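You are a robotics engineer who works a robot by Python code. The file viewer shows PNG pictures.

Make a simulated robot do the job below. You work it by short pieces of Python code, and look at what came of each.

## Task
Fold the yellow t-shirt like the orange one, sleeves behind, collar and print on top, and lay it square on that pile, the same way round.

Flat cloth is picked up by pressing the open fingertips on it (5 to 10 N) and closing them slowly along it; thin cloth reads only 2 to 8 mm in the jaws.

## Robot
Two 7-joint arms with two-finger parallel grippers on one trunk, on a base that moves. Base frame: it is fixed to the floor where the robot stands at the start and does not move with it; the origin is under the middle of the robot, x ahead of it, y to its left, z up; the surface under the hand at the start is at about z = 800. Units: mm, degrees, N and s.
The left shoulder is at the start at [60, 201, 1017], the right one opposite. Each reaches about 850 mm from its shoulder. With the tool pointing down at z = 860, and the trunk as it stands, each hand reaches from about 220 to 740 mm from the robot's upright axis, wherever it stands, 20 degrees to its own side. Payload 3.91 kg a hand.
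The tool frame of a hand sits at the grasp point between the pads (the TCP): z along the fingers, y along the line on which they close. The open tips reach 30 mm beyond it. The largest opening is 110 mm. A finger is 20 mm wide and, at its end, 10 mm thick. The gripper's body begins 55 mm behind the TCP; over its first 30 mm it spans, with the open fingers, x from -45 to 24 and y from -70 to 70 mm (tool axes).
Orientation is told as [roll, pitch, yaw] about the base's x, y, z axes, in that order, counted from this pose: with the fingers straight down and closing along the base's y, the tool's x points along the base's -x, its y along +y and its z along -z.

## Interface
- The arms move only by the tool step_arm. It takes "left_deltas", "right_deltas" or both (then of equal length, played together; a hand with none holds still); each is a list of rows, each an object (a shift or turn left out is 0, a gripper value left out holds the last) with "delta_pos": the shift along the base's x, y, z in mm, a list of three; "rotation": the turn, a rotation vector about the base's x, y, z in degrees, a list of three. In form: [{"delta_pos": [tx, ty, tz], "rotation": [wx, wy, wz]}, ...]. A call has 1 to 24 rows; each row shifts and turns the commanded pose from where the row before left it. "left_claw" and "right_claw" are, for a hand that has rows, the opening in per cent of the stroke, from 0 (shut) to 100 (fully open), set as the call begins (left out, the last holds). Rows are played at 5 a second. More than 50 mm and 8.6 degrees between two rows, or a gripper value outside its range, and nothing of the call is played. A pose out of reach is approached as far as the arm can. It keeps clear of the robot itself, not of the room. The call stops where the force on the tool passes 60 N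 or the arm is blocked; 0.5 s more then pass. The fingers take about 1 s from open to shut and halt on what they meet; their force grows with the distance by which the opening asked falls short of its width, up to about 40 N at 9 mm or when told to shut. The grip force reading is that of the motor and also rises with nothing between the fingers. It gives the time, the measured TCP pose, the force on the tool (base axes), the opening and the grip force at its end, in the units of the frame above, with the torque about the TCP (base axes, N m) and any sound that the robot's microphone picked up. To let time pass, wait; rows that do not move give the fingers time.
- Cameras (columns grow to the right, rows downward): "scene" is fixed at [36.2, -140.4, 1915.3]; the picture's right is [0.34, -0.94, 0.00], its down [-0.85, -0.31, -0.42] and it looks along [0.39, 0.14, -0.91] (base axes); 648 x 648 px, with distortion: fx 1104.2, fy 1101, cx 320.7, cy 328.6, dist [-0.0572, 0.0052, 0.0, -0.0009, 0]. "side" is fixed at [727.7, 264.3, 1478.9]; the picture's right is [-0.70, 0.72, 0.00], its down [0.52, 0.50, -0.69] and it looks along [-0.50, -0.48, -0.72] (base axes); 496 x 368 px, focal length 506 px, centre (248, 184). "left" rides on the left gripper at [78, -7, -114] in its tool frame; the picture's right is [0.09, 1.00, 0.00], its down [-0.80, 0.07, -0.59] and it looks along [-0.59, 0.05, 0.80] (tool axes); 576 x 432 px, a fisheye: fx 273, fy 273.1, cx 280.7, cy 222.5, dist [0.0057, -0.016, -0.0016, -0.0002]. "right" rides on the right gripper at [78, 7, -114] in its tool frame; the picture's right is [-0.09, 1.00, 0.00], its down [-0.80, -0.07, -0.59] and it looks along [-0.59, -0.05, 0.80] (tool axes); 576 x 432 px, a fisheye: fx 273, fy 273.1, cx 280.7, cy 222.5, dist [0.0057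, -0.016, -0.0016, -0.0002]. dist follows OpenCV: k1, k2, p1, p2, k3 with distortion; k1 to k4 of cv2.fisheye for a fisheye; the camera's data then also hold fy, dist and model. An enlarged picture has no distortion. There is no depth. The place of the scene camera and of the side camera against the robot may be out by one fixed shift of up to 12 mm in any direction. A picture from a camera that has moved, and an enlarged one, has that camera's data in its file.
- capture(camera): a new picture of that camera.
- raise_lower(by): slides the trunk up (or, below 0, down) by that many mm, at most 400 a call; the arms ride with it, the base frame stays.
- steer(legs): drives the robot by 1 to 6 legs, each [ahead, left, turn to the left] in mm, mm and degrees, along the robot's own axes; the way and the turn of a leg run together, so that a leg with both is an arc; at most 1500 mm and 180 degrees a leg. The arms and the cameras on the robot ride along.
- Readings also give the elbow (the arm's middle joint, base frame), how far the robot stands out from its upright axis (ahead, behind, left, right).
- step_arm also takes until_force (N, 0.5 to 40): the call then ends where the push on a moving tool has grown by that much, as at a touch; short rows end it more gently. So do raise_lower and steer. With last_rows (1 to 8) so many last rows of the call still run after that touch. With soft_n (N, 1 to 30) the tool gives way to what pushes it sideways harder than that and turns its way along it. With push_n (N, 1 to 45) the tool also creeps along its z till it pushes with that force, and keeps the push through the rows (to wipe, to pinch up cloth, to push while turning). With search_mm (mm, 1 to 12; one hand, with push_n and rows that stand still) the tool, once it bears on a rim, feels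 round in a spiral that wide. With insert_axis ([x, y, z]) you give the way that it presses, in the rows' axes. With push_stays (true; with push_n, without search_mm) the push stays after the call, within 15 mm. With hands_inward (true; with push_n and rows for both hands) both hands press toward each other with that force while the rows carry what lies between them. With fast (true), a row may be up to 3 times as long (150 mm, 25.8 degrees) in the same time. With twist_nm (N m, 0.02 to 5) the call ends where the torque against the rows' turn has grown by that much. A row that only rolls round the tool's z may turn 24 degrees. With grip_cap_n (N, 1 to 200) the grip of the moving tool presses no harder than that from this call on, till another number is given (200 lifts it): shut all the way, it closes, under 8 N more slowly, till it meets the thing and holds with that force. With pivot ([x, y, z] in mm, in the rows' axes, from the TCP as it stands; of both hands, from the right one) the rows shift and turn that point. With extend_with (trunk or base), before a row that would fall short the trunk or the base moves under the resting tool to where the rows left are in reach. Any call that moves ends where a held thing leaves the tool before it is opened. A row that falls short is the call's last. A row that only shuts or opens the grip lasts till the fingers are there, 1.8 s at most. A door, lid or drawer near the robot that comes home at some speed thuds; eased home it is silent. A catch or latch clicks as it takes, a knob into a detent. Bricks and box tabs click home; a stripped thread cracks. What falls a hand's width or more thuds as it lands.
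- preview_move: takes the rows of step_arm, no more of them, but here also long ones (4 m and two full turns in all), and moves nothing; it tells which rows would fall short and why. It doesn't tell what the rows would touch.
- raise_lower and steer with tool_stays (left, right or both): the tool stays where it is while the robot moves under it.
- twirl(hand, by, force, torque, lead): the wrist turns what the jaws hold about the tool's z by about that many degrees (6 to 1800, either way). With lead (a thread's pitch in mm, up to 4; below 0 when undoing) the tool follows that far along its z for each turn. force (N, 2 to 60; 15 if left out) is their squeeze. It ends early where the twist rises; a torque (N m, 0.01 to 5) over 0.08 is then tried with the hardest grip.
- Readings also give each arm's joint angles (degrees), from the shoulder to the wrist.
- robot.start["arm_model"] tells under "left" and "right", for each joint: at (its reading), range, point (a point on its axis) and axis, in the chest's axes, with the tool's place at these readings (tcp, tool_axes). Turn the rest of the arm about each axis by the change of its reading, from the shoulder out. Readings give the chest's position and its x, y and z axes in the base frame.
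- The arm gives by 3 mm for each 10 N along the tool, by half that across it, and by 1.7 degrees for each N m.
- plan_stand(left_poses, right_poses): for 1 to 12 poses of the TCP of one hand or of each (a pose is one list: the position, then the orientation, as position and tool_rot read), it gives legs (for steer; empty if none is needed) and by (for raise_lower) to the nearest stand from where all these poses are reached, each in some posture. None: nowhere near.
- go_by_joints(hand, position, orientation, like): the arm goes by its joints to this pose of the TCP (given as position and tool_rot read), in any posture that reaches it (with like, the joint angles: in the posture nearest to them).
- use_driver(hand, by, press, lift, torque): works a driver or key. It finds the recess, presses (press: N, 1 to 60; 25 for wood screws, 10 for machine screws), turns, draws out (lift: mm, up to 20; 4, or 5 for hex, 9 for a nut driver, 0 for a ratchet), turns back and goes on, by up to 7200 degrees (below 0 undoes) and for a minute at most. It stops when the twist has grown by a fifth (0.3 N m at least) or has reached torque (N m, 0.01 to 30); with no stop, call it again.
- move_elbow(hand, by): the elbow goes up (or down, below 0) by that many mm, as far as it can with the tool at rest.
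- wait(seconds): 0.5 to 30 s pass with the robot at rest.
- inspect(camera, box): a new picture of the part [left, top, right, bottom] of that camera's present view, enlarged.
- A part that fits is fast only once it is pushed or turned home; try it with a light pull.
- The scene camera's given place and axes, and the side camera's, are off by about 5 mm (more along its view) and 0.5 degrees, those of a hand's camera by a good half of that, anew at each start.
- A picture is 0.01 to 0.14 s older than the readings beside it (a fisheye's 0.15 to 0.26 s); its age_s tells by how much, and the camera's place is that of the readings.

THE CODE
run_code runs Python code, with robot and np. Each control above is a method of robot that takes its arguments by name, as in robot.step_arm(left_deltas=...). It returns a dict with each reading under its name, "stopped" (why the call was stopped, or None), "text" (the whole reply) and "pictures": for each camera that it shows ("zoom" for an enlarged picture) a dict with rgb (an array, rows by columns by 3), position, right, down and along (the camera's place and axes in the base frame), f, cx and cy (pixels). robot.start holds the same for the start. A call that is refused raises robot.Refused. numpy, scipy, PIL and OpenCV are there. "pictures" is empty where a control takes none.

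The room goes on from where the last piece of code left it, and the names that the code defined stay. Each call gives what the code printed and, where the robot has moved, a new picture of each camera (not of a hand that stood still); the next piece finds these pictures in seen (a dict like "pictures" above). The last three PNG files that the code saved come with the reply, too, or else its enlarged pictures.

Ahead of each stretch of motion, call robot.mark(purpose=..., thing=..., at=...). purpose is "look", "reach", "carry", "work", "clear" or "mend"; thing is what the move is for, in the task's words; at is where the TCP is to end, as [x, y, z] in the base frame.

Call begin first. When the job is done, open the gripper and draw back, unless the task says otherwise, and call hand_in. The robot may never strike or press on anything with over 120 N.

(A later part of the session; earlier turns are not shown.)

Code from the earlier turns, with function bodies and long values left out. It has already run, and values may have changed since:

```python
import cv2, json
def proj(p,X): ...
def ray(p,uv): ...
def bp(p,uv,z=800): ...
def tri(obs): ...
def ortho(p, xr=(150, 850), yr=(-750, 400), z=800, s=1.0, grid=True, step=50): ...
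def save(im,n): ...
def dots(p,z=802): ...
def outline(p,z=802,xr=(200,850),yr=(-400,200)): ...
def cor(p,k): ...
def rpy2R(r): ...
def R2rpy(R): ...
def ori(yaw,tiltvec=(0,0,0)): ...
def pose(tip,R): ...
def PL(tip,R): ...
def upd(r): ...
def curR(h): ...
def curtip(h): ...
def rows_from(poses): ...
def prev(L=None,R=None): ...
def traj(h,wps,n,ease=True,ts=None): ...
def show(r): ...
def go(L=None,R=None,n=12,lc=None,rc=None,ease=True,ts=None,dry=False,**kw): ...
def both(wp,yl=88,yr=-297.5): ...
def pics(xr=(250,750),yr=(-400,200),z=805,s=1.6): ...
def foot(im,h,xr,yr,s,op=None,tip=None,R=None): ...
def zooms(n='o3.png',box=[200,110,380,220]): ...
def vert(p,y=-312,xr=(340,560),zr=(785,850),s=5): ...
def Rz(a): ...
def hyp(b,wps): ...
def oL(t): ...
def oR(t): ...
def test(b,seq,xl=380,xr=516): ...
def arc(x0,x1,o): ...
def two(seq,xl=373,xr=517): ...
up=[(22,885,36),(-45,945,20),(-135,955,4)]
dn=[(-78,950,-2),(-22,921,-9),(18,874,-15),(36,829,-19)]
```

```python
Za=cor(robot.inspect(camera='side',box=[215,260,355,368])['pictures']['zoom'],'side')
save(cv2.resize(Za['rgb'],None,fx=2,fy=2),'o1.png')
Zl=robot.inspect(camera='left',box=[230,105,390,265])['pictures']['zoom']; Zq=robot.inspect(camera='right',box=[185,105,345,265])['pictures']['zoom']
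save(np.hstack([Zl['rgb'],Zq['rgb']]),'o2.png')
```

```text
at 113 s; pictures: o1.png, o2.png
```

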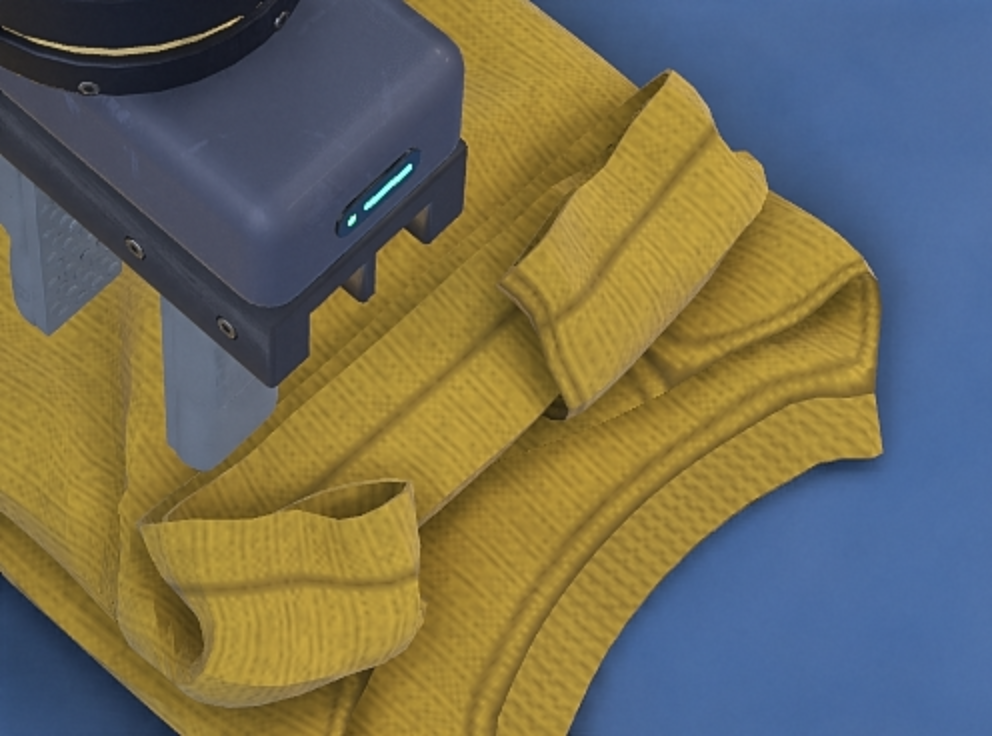

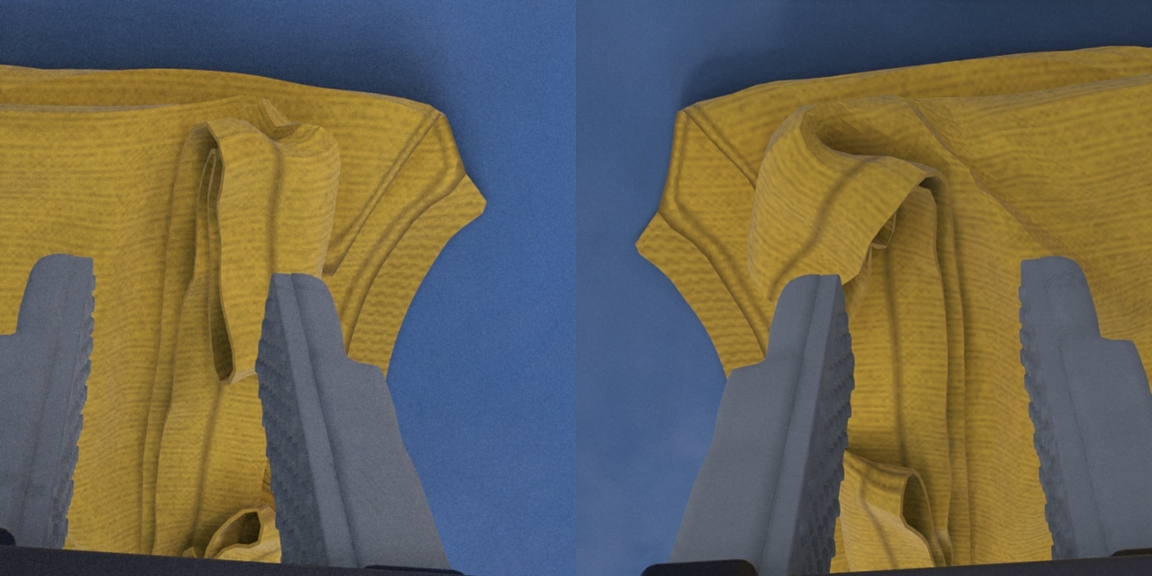

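```python
for n,o in [('nearseam',[(Za,np.array((503,282))/2),(Zl,(230,380))]),('nearcorner',[(Za,np.array((670,70))/2),(Zl,(207,123))]),('farcorner',[(Za,np.array((143,524))/2),(Zq,(354,176))]),('farseam',[(Za,np.array((408,483))/2),(Zl,(258,510))]),('shoulderN',[(Za,np.array((868,270))/2),(Zl,(440,112))])]:
    X,e=tri(o); print(n,X.round(1),np.round(e,1))
sc=cor(robot.capture(camera='scene')['pictures']['scene'],'scene')
Zl2=robot.inspect(camera='left',box=[130,90,390,265])['pictures']['zoom']; Zq2=robot.inspect(camera='right',box=[185,90,440,265])['pictures']['zoom']
def vertx(p,x,yr=(-130,130),zr=(785,860),s=4):
    ys=np.arange(yr[1],yr[0],-1/s); zs=np.arange(zr[1],zr[0],-1/s); Y,Zz=np.meshgrid(ys,zs)
    uv=proj(p,np.stack([np.full_like(Y,x),Y,Zz],-1)).astype(np.float32)
    im=cv2.remap(np.ascontiguousarray(p['rgb']),uv[...,0],uv[...,1],cv2.INTER_CUBIC); o=im.copy()
    for y in range(-120,yr[1],20): c=int((yr[1]-y)*s); cv2.line(o,(c,0),(c,999),(255,255,255),1); cv2.putText(im,str(y),(c+2,12),0,.4,(255,255,255),1)
    for z in range(790,zr[1],10): cv2.line(o,(0,int((zr[1]-z)*s)),(2000,int((zr[1]-z)*s)),(255,255,255),1); cv2.putText(im,str(z),(2,int((zr[1]-z)*s)),0,.4,(255,255,255),1)
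    return cv2.addWeighted(o,.25,im,.75,0)
save(np.vstack([vertx(Zl2,358),vertx(Zq2,534)]),'o1.png')
xr,yr=(330,570),(-130,130)
save(np.hstack([ortho(Zl2,xr=xr,yr=yr,z=820,s=2.3,step=20),ortho(Zq2,xr=xr,yr=yr,z=820,s=2.3,step=20)]),'o2.png')
```

```text
nearseam [426.9  44.2 838.4] [1.3 1.3]
nearcorner [358.1  32.1 832.8] [0.1 0.1]
farcorner [514.3  23.6 827.7] [0.8 0.8]
farseam [474.7  59.8 837.4] [0.4 0.4]
shoulderN [356.8  90.9 814.8] [1.3 1.3]
at 113 s; pictures: o1.png, o2.png
```

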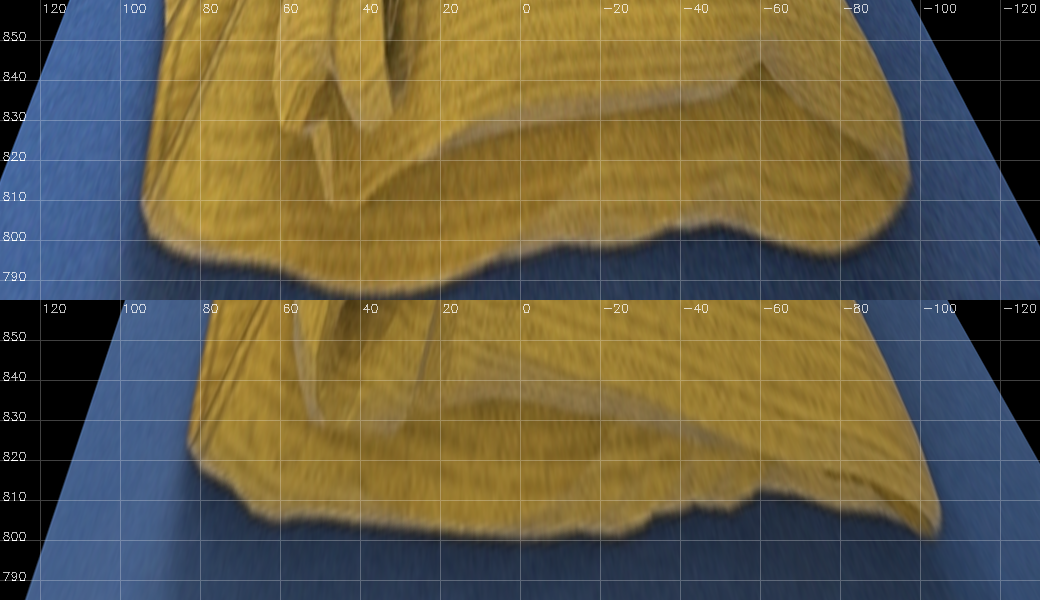

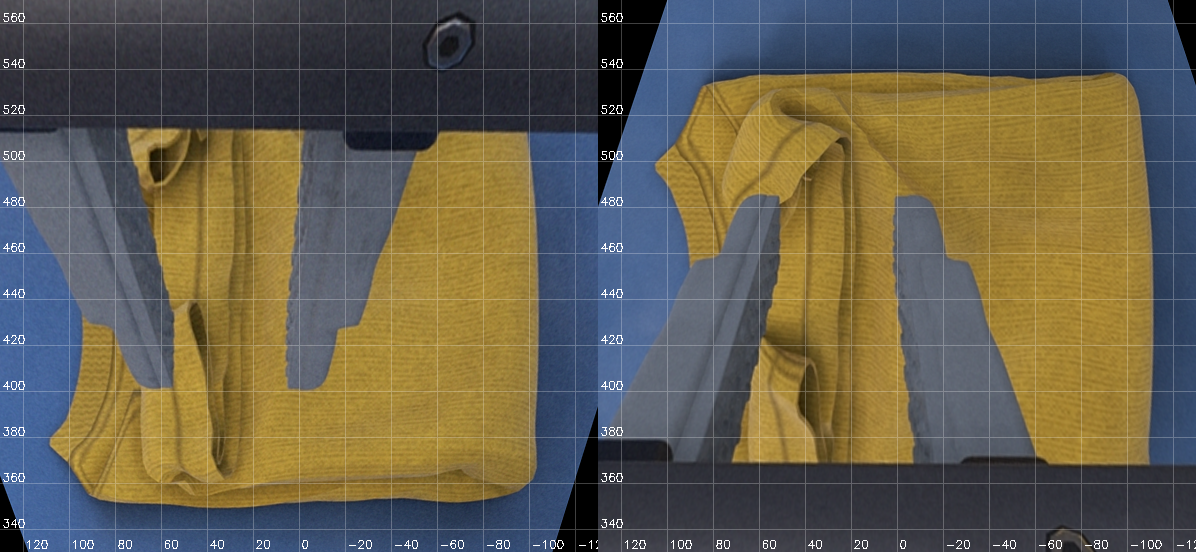

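```python
def edge(y,z,t,w): return (y+w/2*np.cos(np.radians(t)),z+w/2*np.sin(np.radians(t)),t)
s1=[edge(6,855,17,60),edge(13,820,22,60)]
s2=[edge(50,820,22,60),edge(96,823,22,60),edge(108,862,22,60)]
prev(*two(s1+s2,385,503))
robot.mark(purpose='mend',thing='stroke the curled hem of the yellow t-shirt open',at=[385,125,901])
r=go(*two(s1,385,503),n=8,lc=55,rc=55)
r=go(*two(s2,385,503),n=14)
pics(xr=(300,600),s=2); zooms(box=[130,60,480,280])
```

```text
every row is in reach
stopped None t 115.9
left tip [385.8  40.3 830.7] rot [21.6, 0.2, 0.0] F [0.5, 0.3, 0.4] open 59.9 grip 0.2
right tip [503.4  40.9 831. ] rot [-22.1, -0.2, 179.9] F [-0.5, -0.2, -0.2] open 59.9 grip 0.1
stopped None t 119.2
left tip [384.7 136.2 873.3] rot [22.1, 0.0, 0.0] F [0.4, 0.4, -0.2] open 59.9 grip 0.1
right tip [503.  136.5 873.8] rot [-22.1, -0.1, 179.9] F [-0.5, 0.1, -0.6] open 59.9 grip 0.1
at 119 s; pictures: scene, right, left, side, o1.png, o2.png, o3.png
```

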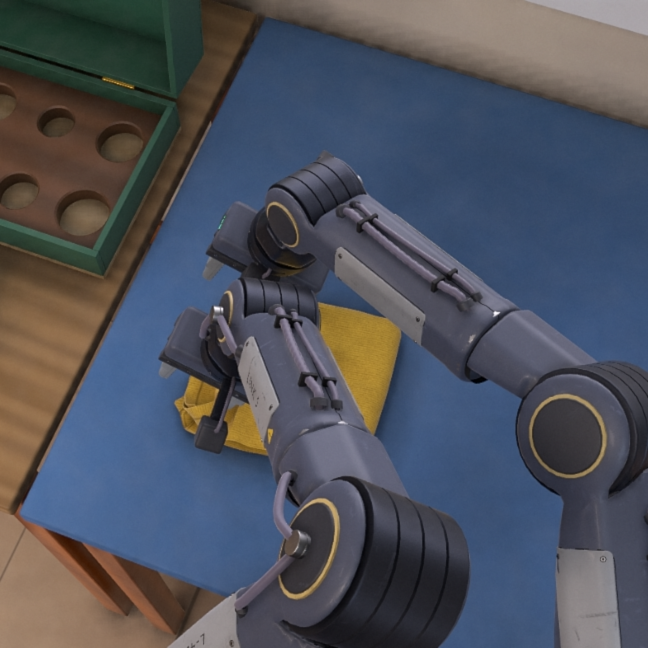

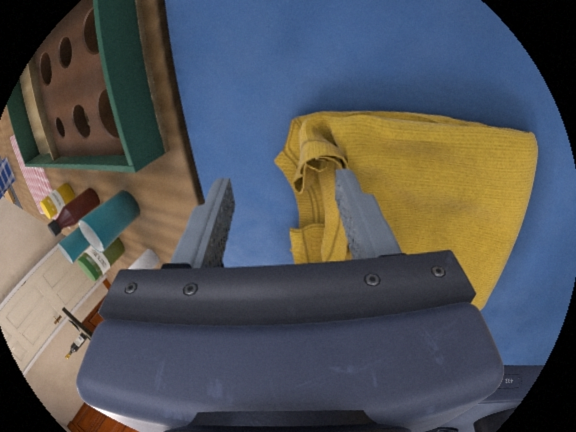

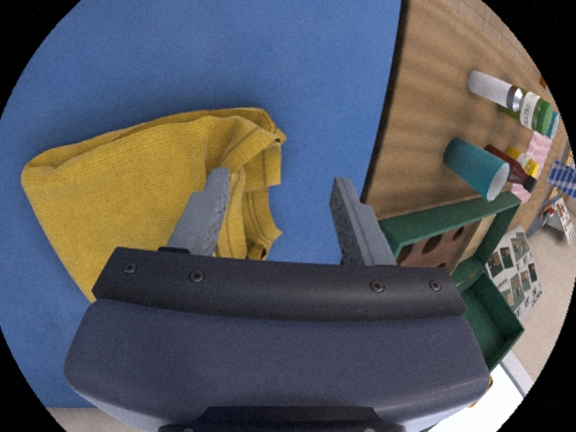

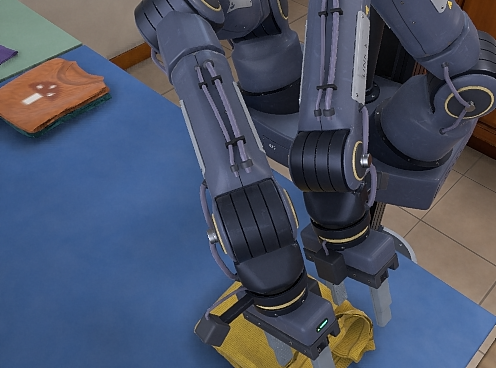

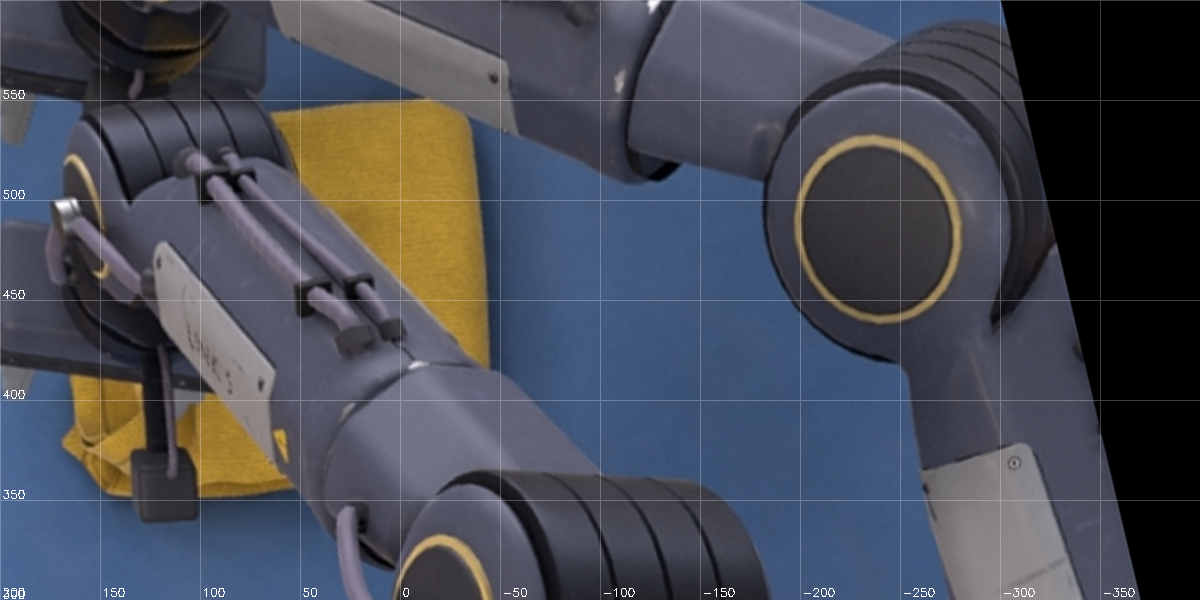

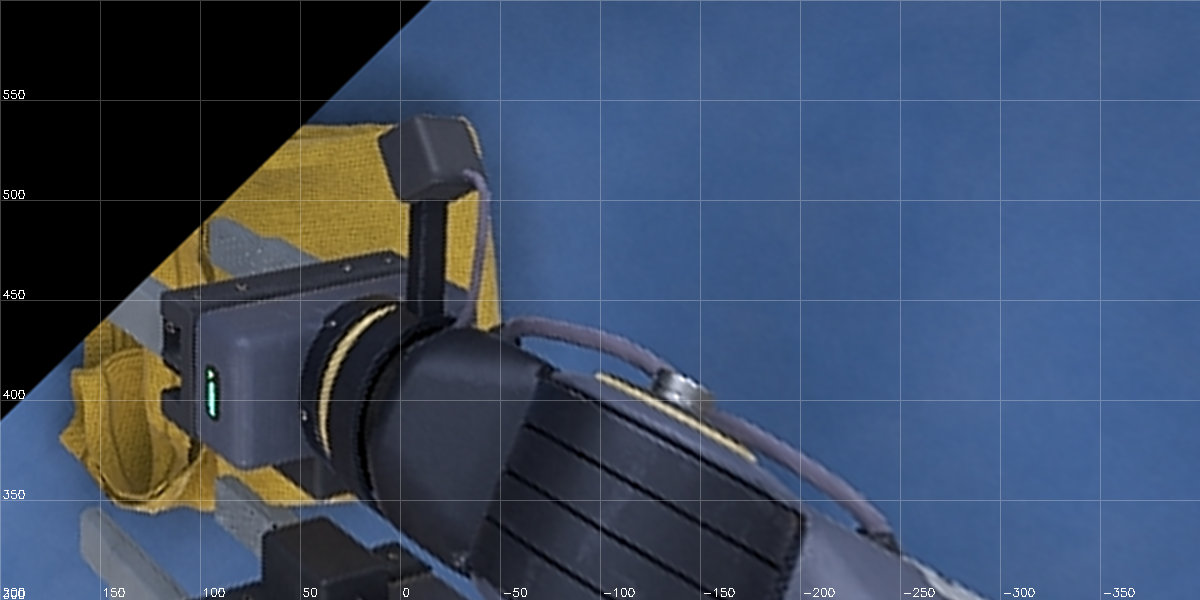

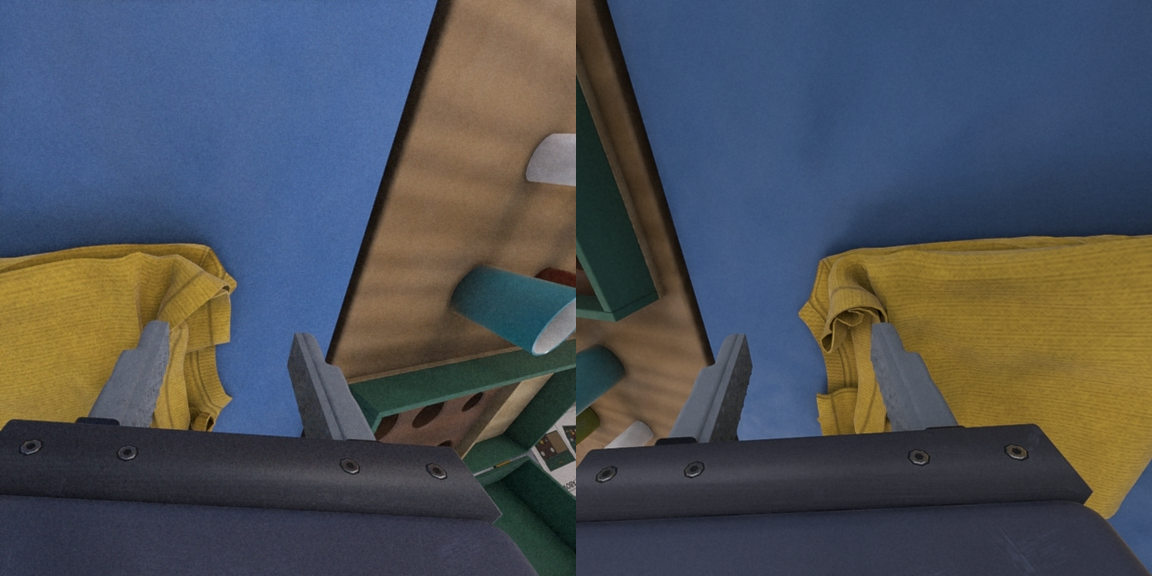

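```python
Zl=robot.inspect(camera='left',box=[170,95,340,265])['pictures']['zoom']; Zq=robot.inspect(camera='right',box=[230,95,400,265])['pictures']['zoom']
save(cv2.resize(np.hstack([Zl['rgb'],Zq['rgb']]),None,fx=1.3,fy=1.3,interpolation=cv2.INTER_CUBIC),'o1.png')
Za=cor(robot.inspect(camera='side',box=[290,285,400,368])['pictures']['zoom'],'side'); save(cv2.resize(Za['rgb'],None,fx=2,fy=2),'o2.png')
lf=robot.capture(camera='left')['pictures']['left']; rt=robot.capture(camera='right')['pictures']['right']
xr,yr=(330,570),(-70,200)
save(np.hstack([ortho(lf,xr=xr,yr=yr,z=818,s=2.3,step=20),ortho(rt,xr=xr,yr=yr,z=818,s=2.3,step=20)]),'o3.png')
```

```text
at 119 s; pictures: o1.png, o2.png, o3.png
```

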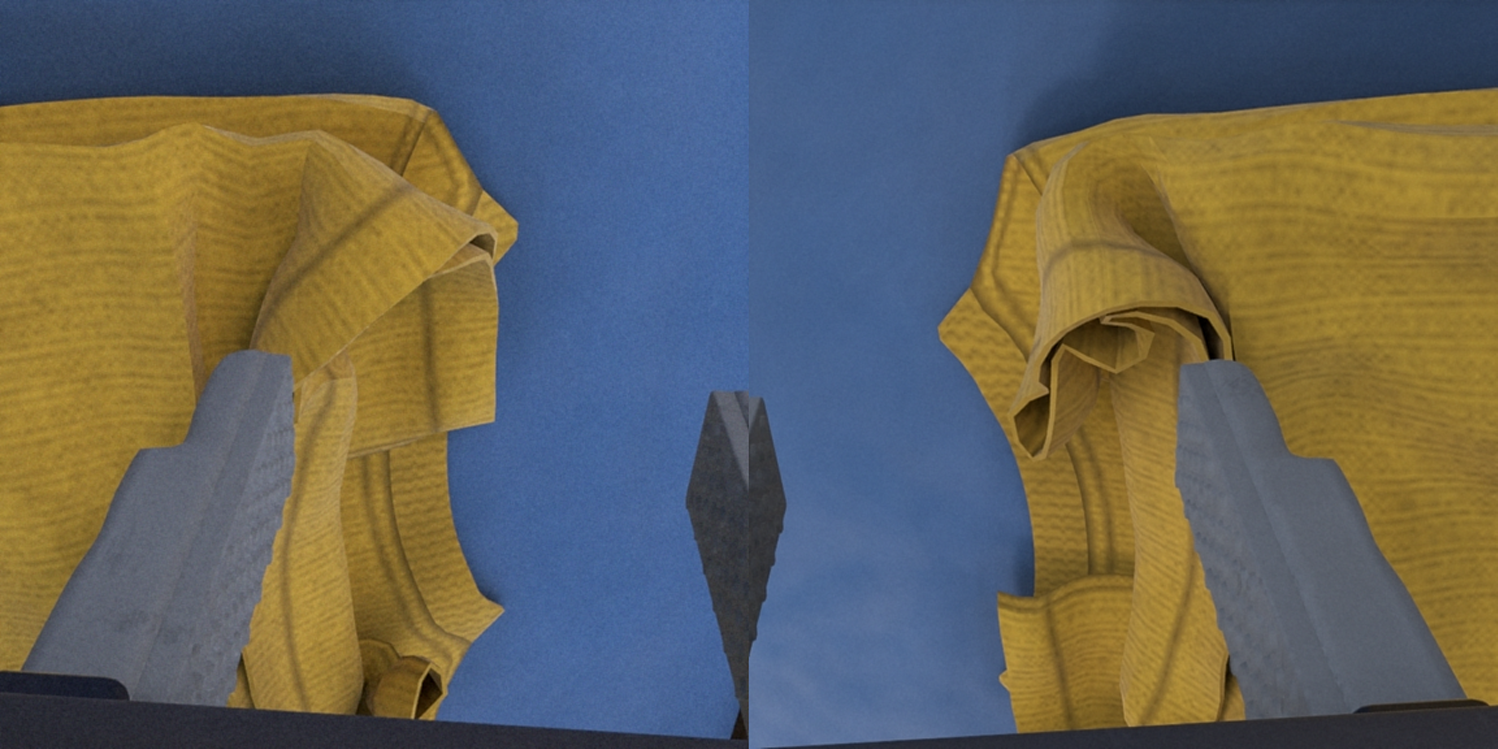

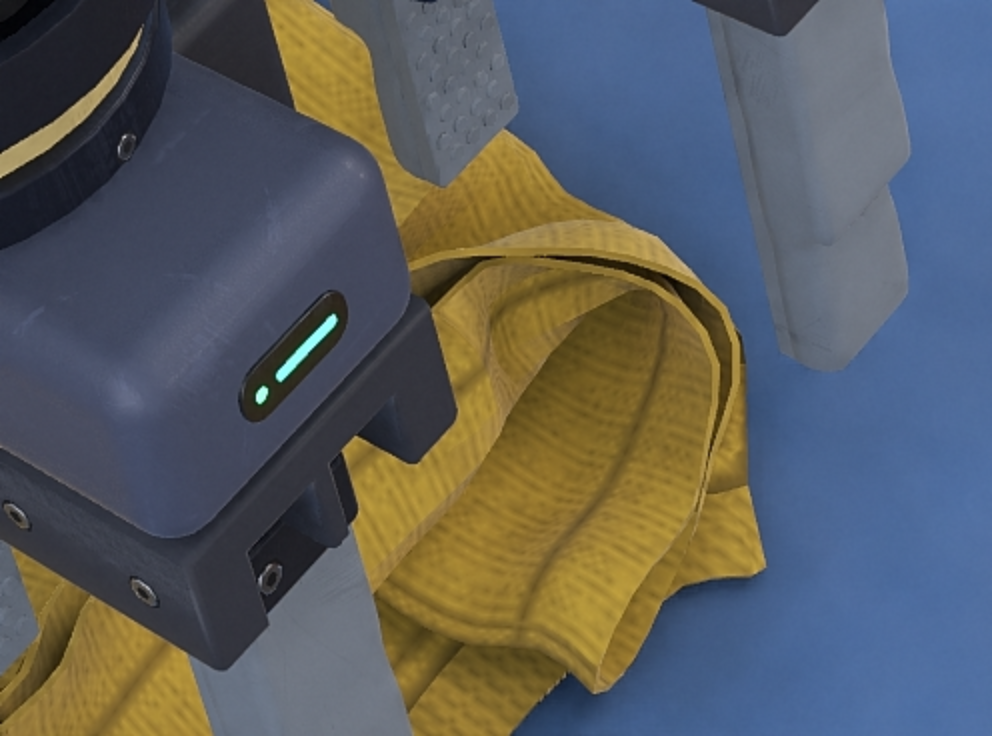

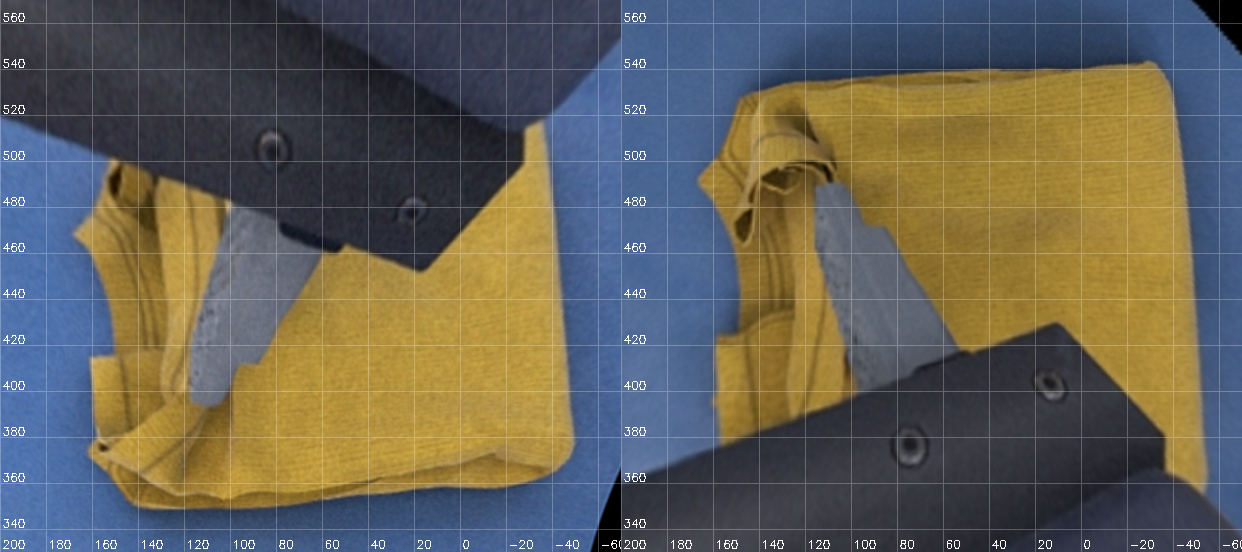

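```python
def e1(x,y,z,t=22,w=60):
    a,b,_=edge(y,z,t,w); return ((x,a,b),oL(t))
Lw=[e1(425,92,865),e1(452,84,840),e1(455,88,814)]
Rw=[((488,40,880),oR(27)),((468,-5,850),oR(30)),((465,-5,822),oR(30))]
Ls=[e1(455,118,810.5),e1(455,168,810),e1(450,176,850)]
prev(Lw+Ls,Rw+[((465,-5,812),oR(30))]*3)
go(Lw,Rw,n=12,ts=[.45,.8,1],dry=True)
Lw2=[e1(395,100,866),e1(445,86,852),e1(455,87,830)]
go(Lw2,Rw,n=12,ts=[.45,.8,1],dry=True)
```

```text
every row is in reach
max step [(np.float64(12.4), np.float64(0.0)), (np.float64(20.9), np.float64(1.1))]
every row is in reach
max step [(np.float64(19.5), np.float64(0.0)), (np.float64(20.9), np.float64(1.1))]
every row is in reach
at 119 s; pictures: scene, side
```

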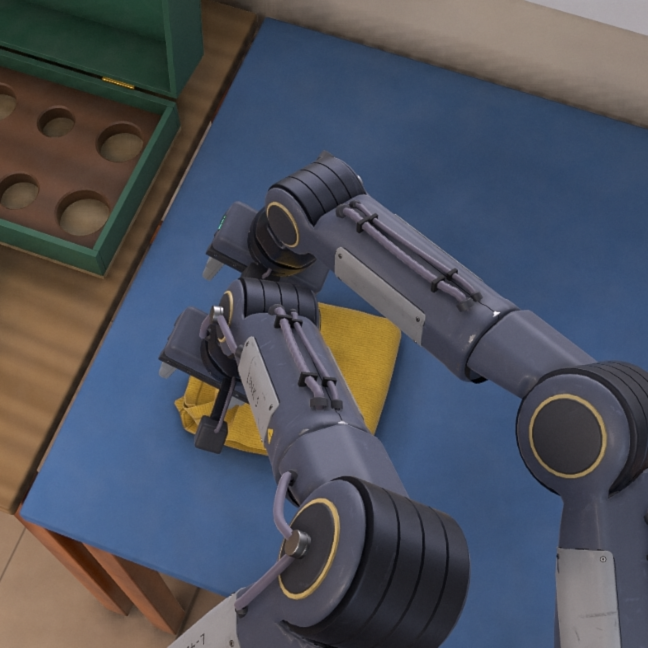

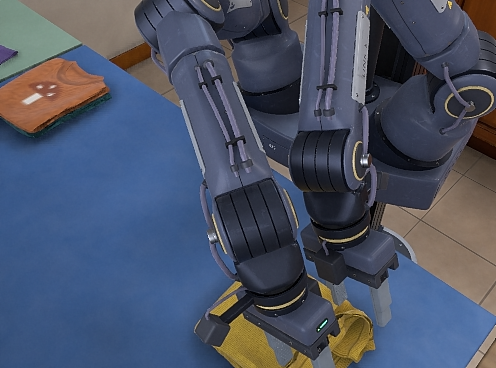

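```python
robot.mark(purpose='mend',thing='hold the yellow t-shirt down',at=[465,-20,840])
Rw=[((488,40,880),oR(27)),((468,-5,852),oR(30)),((465,-5,832),oR(30))]
r=go(Lw2,Rw,n=11,ts=[.45,.8,1],rc=0)
r=go(R=[((465,-5,808),oR(30))],n=6,ease=False,until_force=4)
Zl=robot.inspect(camera='left',box=[170,80,370,280])['pictures']['zoom']; save(cv2.resize(Zl['rgb'],None,fx=1.5,fy=1.5),'o1.png')
```

```text
stopped None t 122.5
left tip [454.7 114.8 840.9] rot [22.2, 0.0, 0.0] F [0.7, 0.2, 0.1] open 59.9 grip 0.1
right tip [464.6  -5.4 831.5] rot [-29.8, 0.4, -179.9] F [-0.5, 0.1, -0.4] open 0.0 grip 29.0
stopped stopped in row 6 (right hand): the force on the tool changed by as much as was asked; the commanded pose now lies on the row's line, as far along as the tool got t 124.6
left tip [454.5 115.  840.5] rot [22.2, 0.0, 0.0] F [0.5, 0.3, 0.5] open 59.9 grip 0.1
right tip [464.9  -5.4 811.5] rot [-30.0, -0.1, -179.9] F [-0.6, 0.3, 1.7] open 0.0 grip 28.5
at 125 s; pictures: scene, right, left, side, o1.png
```

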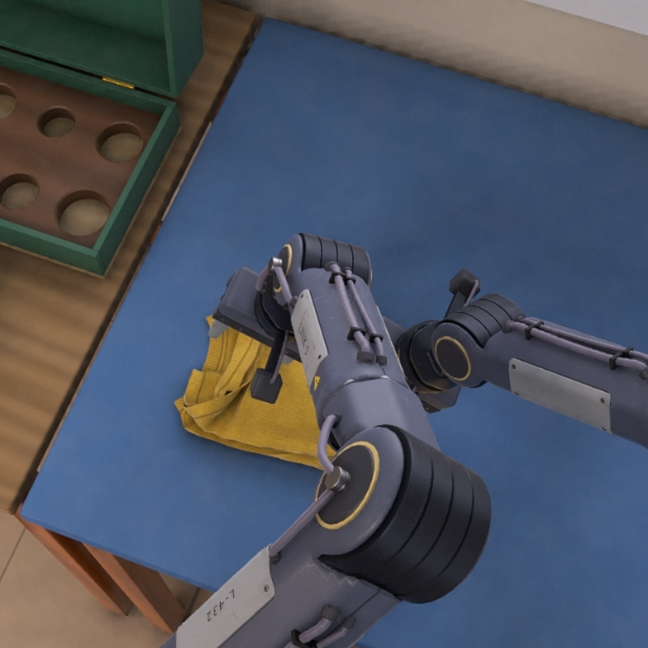

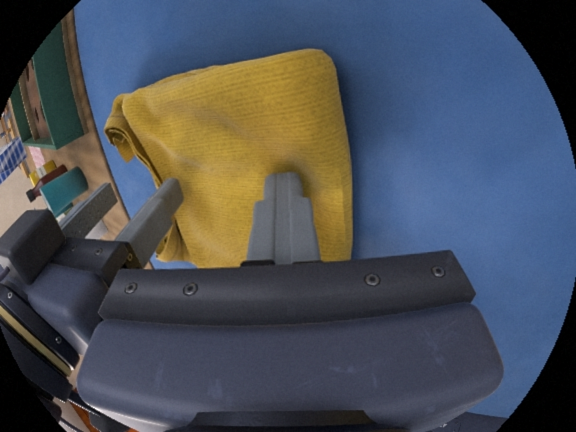

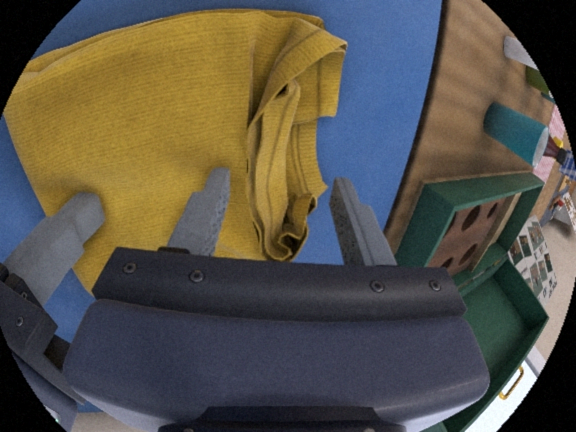

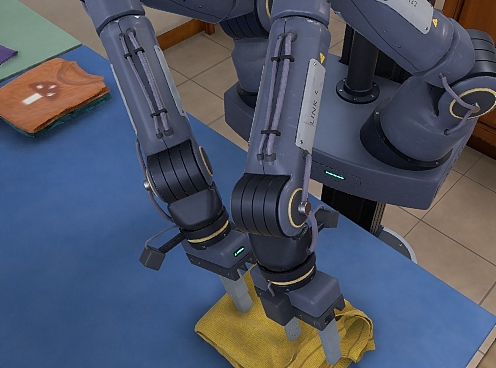

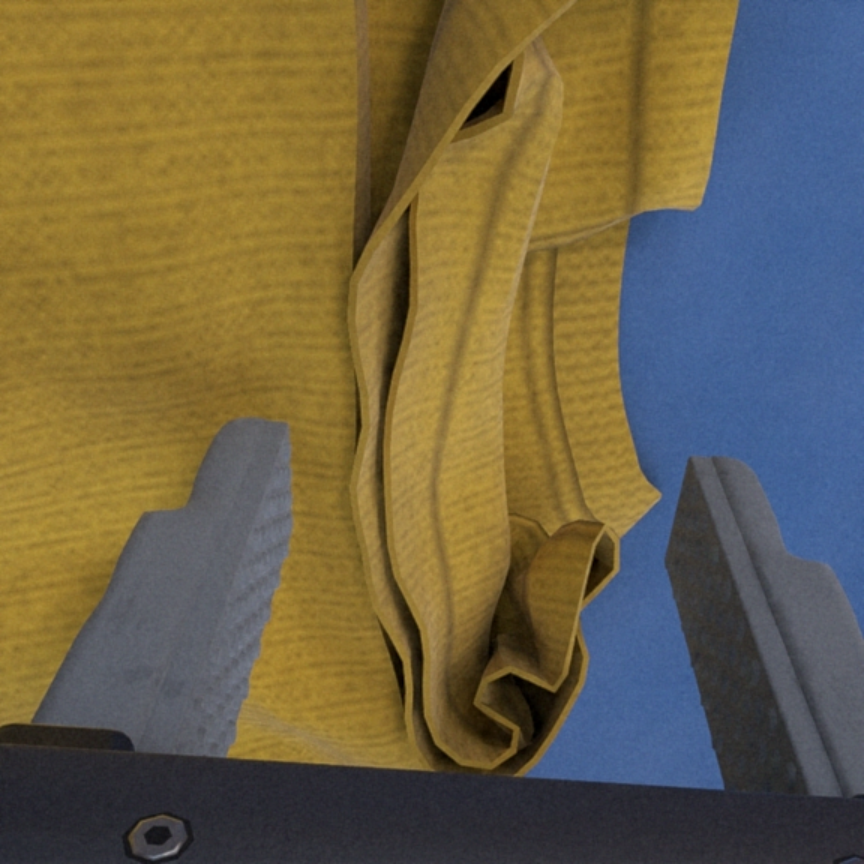

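```python
robot.mark(purpose='mend',thing='stroke the curled hem of the yellow t-shirt open',at=[458,195,850])
r=upd(robot.step_arm(right_deltas=[{'delta_pos':[0,0,-1.2]}])); show(r)
r=go(L=[e1(458,92,815),e1(459,120,811.5),e1(459,168,811)],n=14)
Zl=robot.inspect(camera='left',box=[110,40,350,280])['pictures']['zoom']; save(cv2.resize(Zl['rgb'],None,fx=1.5,fy=1.5),'o1.png')
```

```text
stopped None t 124.9
left tip [454.5 114.9 840.6] rot [22.2, 0.0, 0.0] F [0.6, 0.3, 0.4] open 59.9 grip 0.1
right tip [464.8  -5.  810.9] rot [-30.0, 0.0, -179.9] F [-0.4, -0.4, 3.2] open 0.0 grip 28.5
stopped None t 127.9
left tip [458.9 196.2 822.9] rot [22.2, 0.0, 0.0] F [0.5, 0.1, 0.1] open 60.3 grip 0.0
right tip [464.8  -5.  811. ] rot [-30.0, 0.0, -179.9] F [-0.4, -0.3, 3.0] open 0.0 grip 28.1
at 128 s; pictures: scene, left, side, o1.png
```

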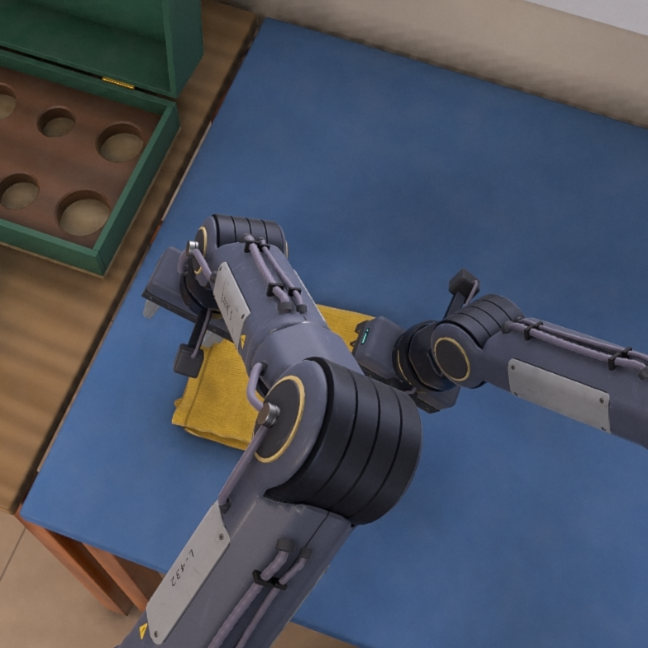

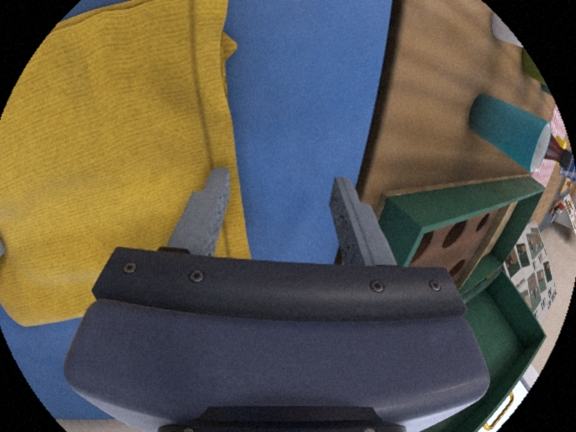

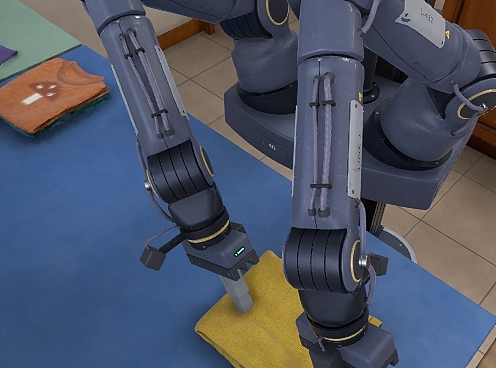

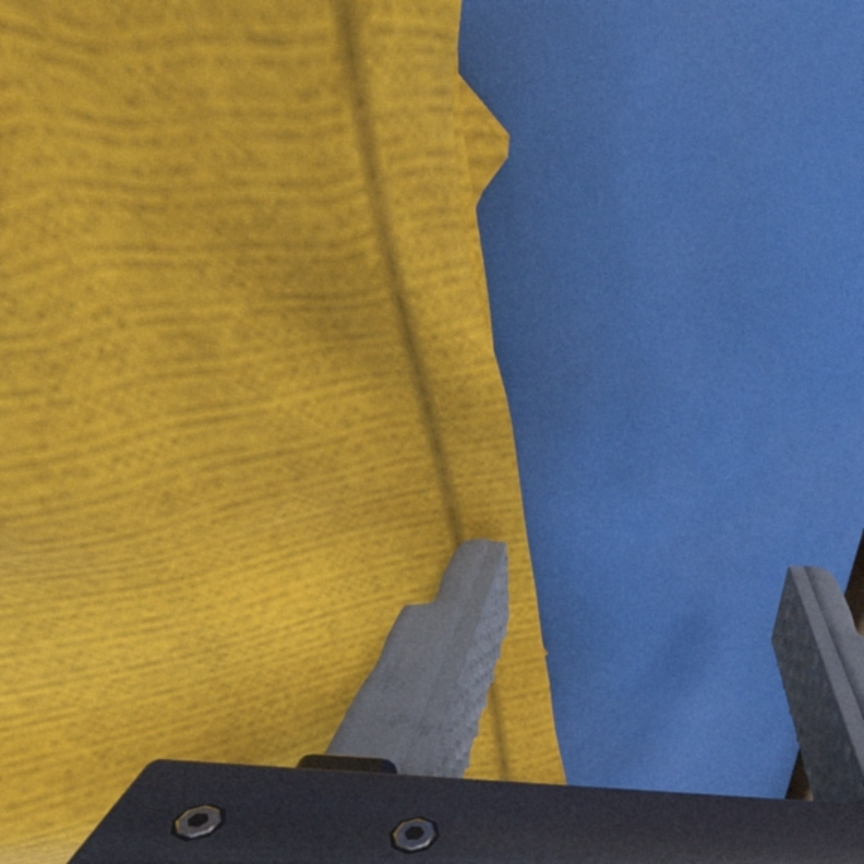

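```python
Lw=[((450,192,862),oL(22)),((395,90,890),oL(25)),((382,-45,862),oL(30))]
Rw=[((468,-12,850),oR(30)),((505,-30,872),oR(30)),((520,-38,862),oR(30))]
go(Lw,Rw,n=13,ts=[.18,.55,1],dry=True)
robot.mark(purpose='reach',thing='folded end of the yellow t-shirt',at=[382,-60,888])
r=go([Lw[0]],[Rw[0]],n=3,ease=False)
r=go(Lw[1:],Rw[1:],n=11,ts=[.45,1],lc=42,rc=42)
lf=robot.capture(camera='left')['pictures']['left']; rt=robot.capture(camera='right')['pictures']['right']
xr,yr=(330,580),(-90,200)
save(np.hstack([ortho(lf,xr=xr,yr=yr,z=815,s=2.2,step=20),ortho(rt,xr=xr,yr=yr,z=815,s=2.2,step=20)]),'o3.png')
pics(xr=(320,580),yr=(-100,220),z=812,s=3)
```

```text
max step [(np.float64(38.1), np.float64(1.1)), (np.float64(15.0), np.float64(0.0))]
every row is in reach
stopped None t 129.0
left tip [450.2 191.6 861.9] rot [21.7, -0.2, -0.1] F [0.8, 0.4, -0.2] open 59.9 grip 0.0
right tip [468.1 -11.9 849. ] rot [-30.0, -0.1, -179.9] F [-0.5, 0.3, -0.6] open 0.0 grip 28.6
stopped None t 132.0
left tip [381.3 -45.6 861. ] rot [30.0, 0.2, -0.1] F [0.5, 0.4, 0.0] open 46.2 grip 0.1
right tip [520.4 -38.8 861.4] rot [-29.9, -0.2, -179.9] F [-0.7, 0.1, -0.7] open 45.9 grip 0.0
at 132 s; pictures: scene, right, left, side, o3.png, o1.png, o2.png
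```

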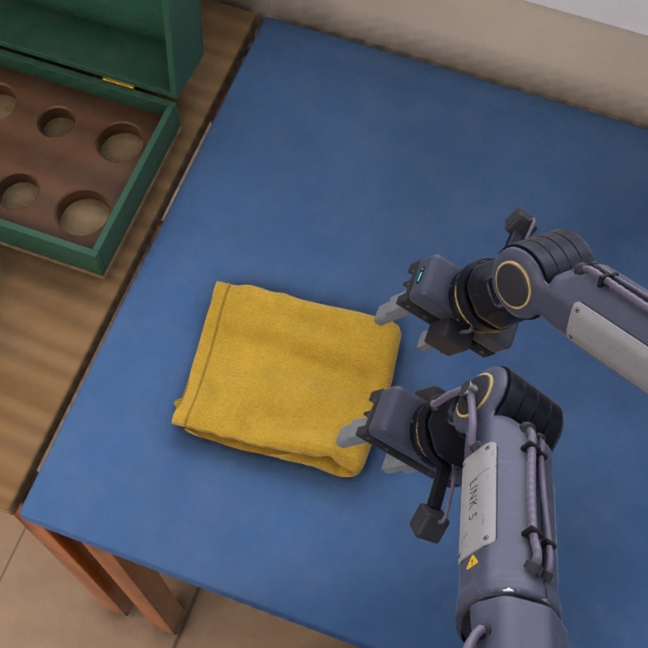

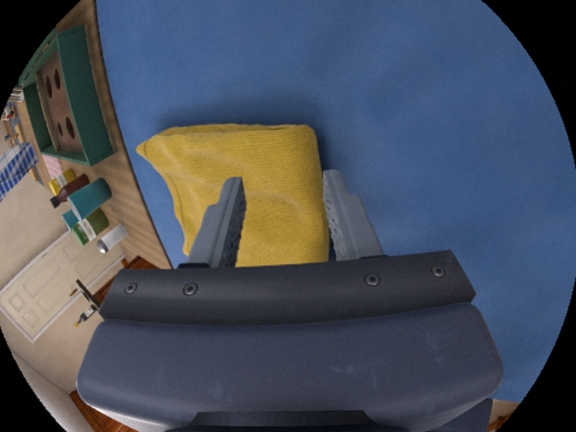

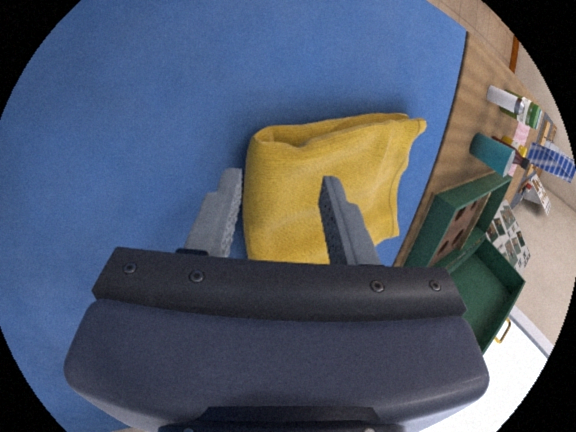

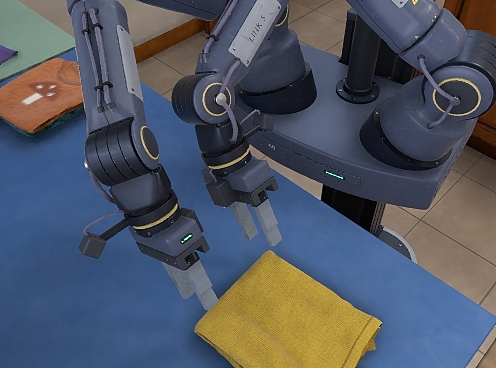

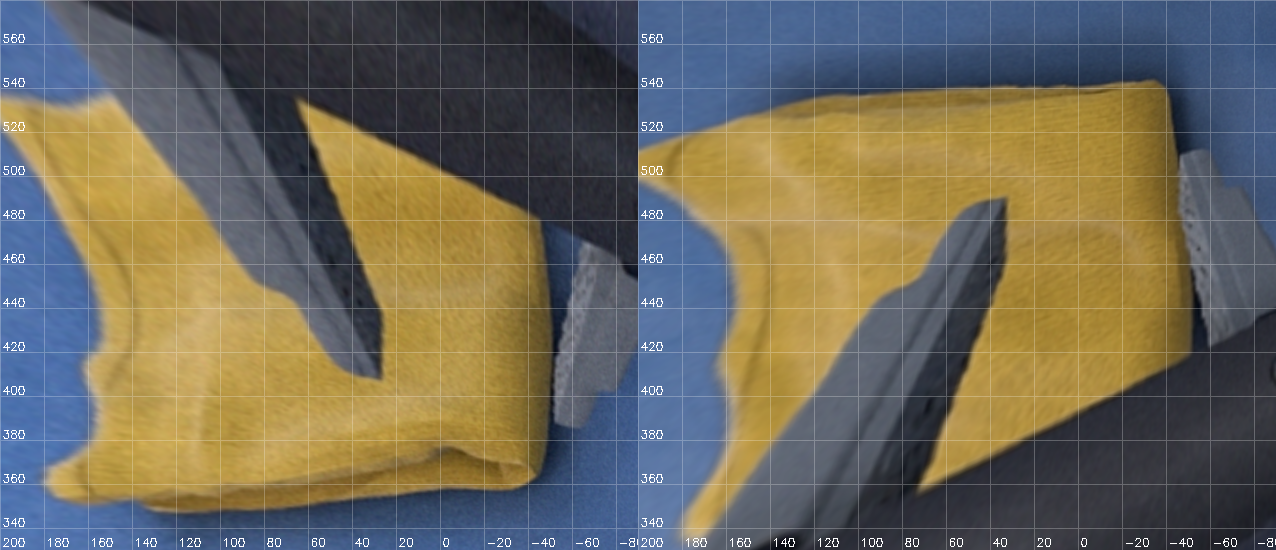

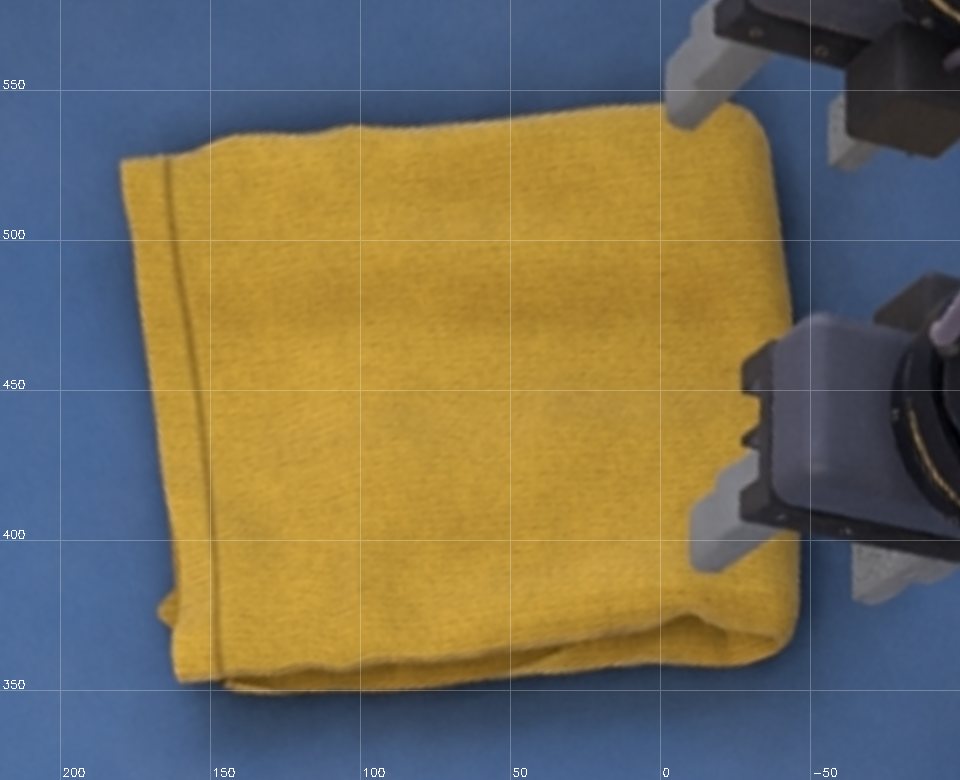

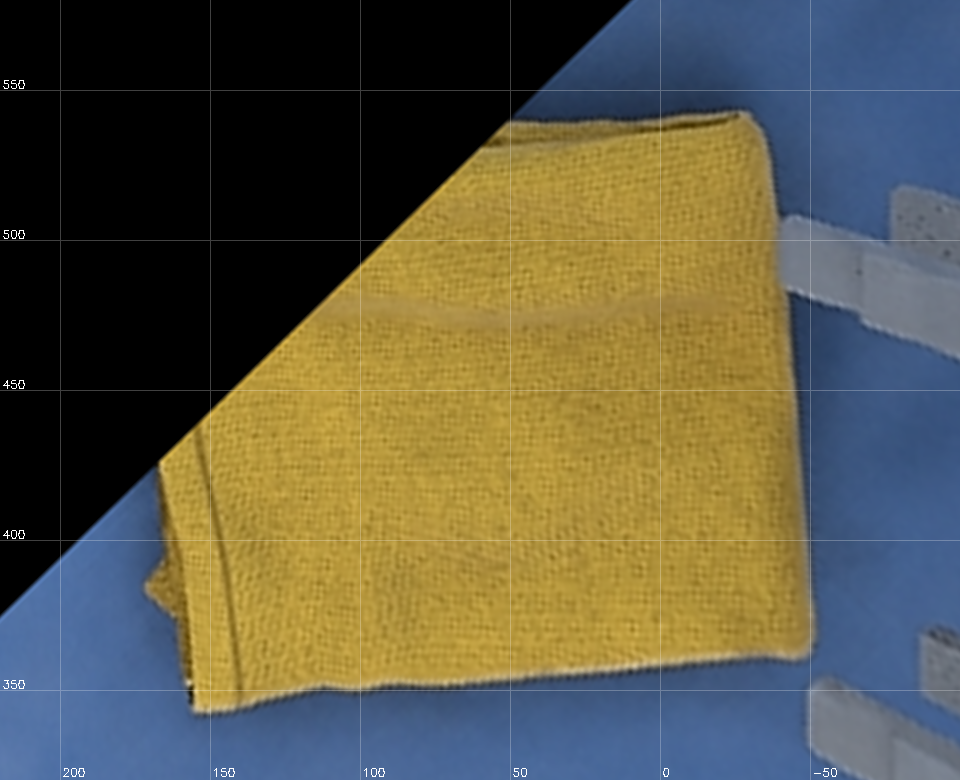

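```python
sc=cor(robot.capture(camera='scene')['pictures']['scene'],'scene'); sd=cor(robot.capture(camera='side')['pictures']['side'],'side')
print('leg feet',[bp(sc,uv,0).round() for uv in [(175,633),(186,612),(125,614),(132,600)]])
Zf=cor(robot.inspect(camera='scene',box=[0,470,260,648])['pictures']['zoom'],'scene'); save(Zf['rgb'],'o1.png')
save(ortho(sd,xr=(-800,300),yr=(-900,400),z=150,s=0.7,step=100),'o2.png')
SEP=64.6
def pk(c,psi,t):
    c=np.array(c,float); u=Rz(psi)@np.array([1.,0,0])
    return (c-SEP*u,Rz(psi)@oL(t)),(c+SEP*u,Rz(psi)@oR(t))
def pks(seq):
    a=[pk(*s) for s in seq]; return [x[0] for x in a],[x[1] for x in a]
pick=[((452.5,-33.6,808),3.4,18),((452,-30,900),3.4,14),((440,-60,1000),-15,6),((420,-130,1075),-50,0),((400,-170,1085),-74,0)]
prev(*pks(pick))
```

```text
leg feet [array([240., 215.,   0.]), array([279., 211.,   0.]), array([240., 308.,   0.]), array([266., 306.,   0.])]
every row is in reach
at 132 s; pictures: scene, side, o1.png, o2.png
```

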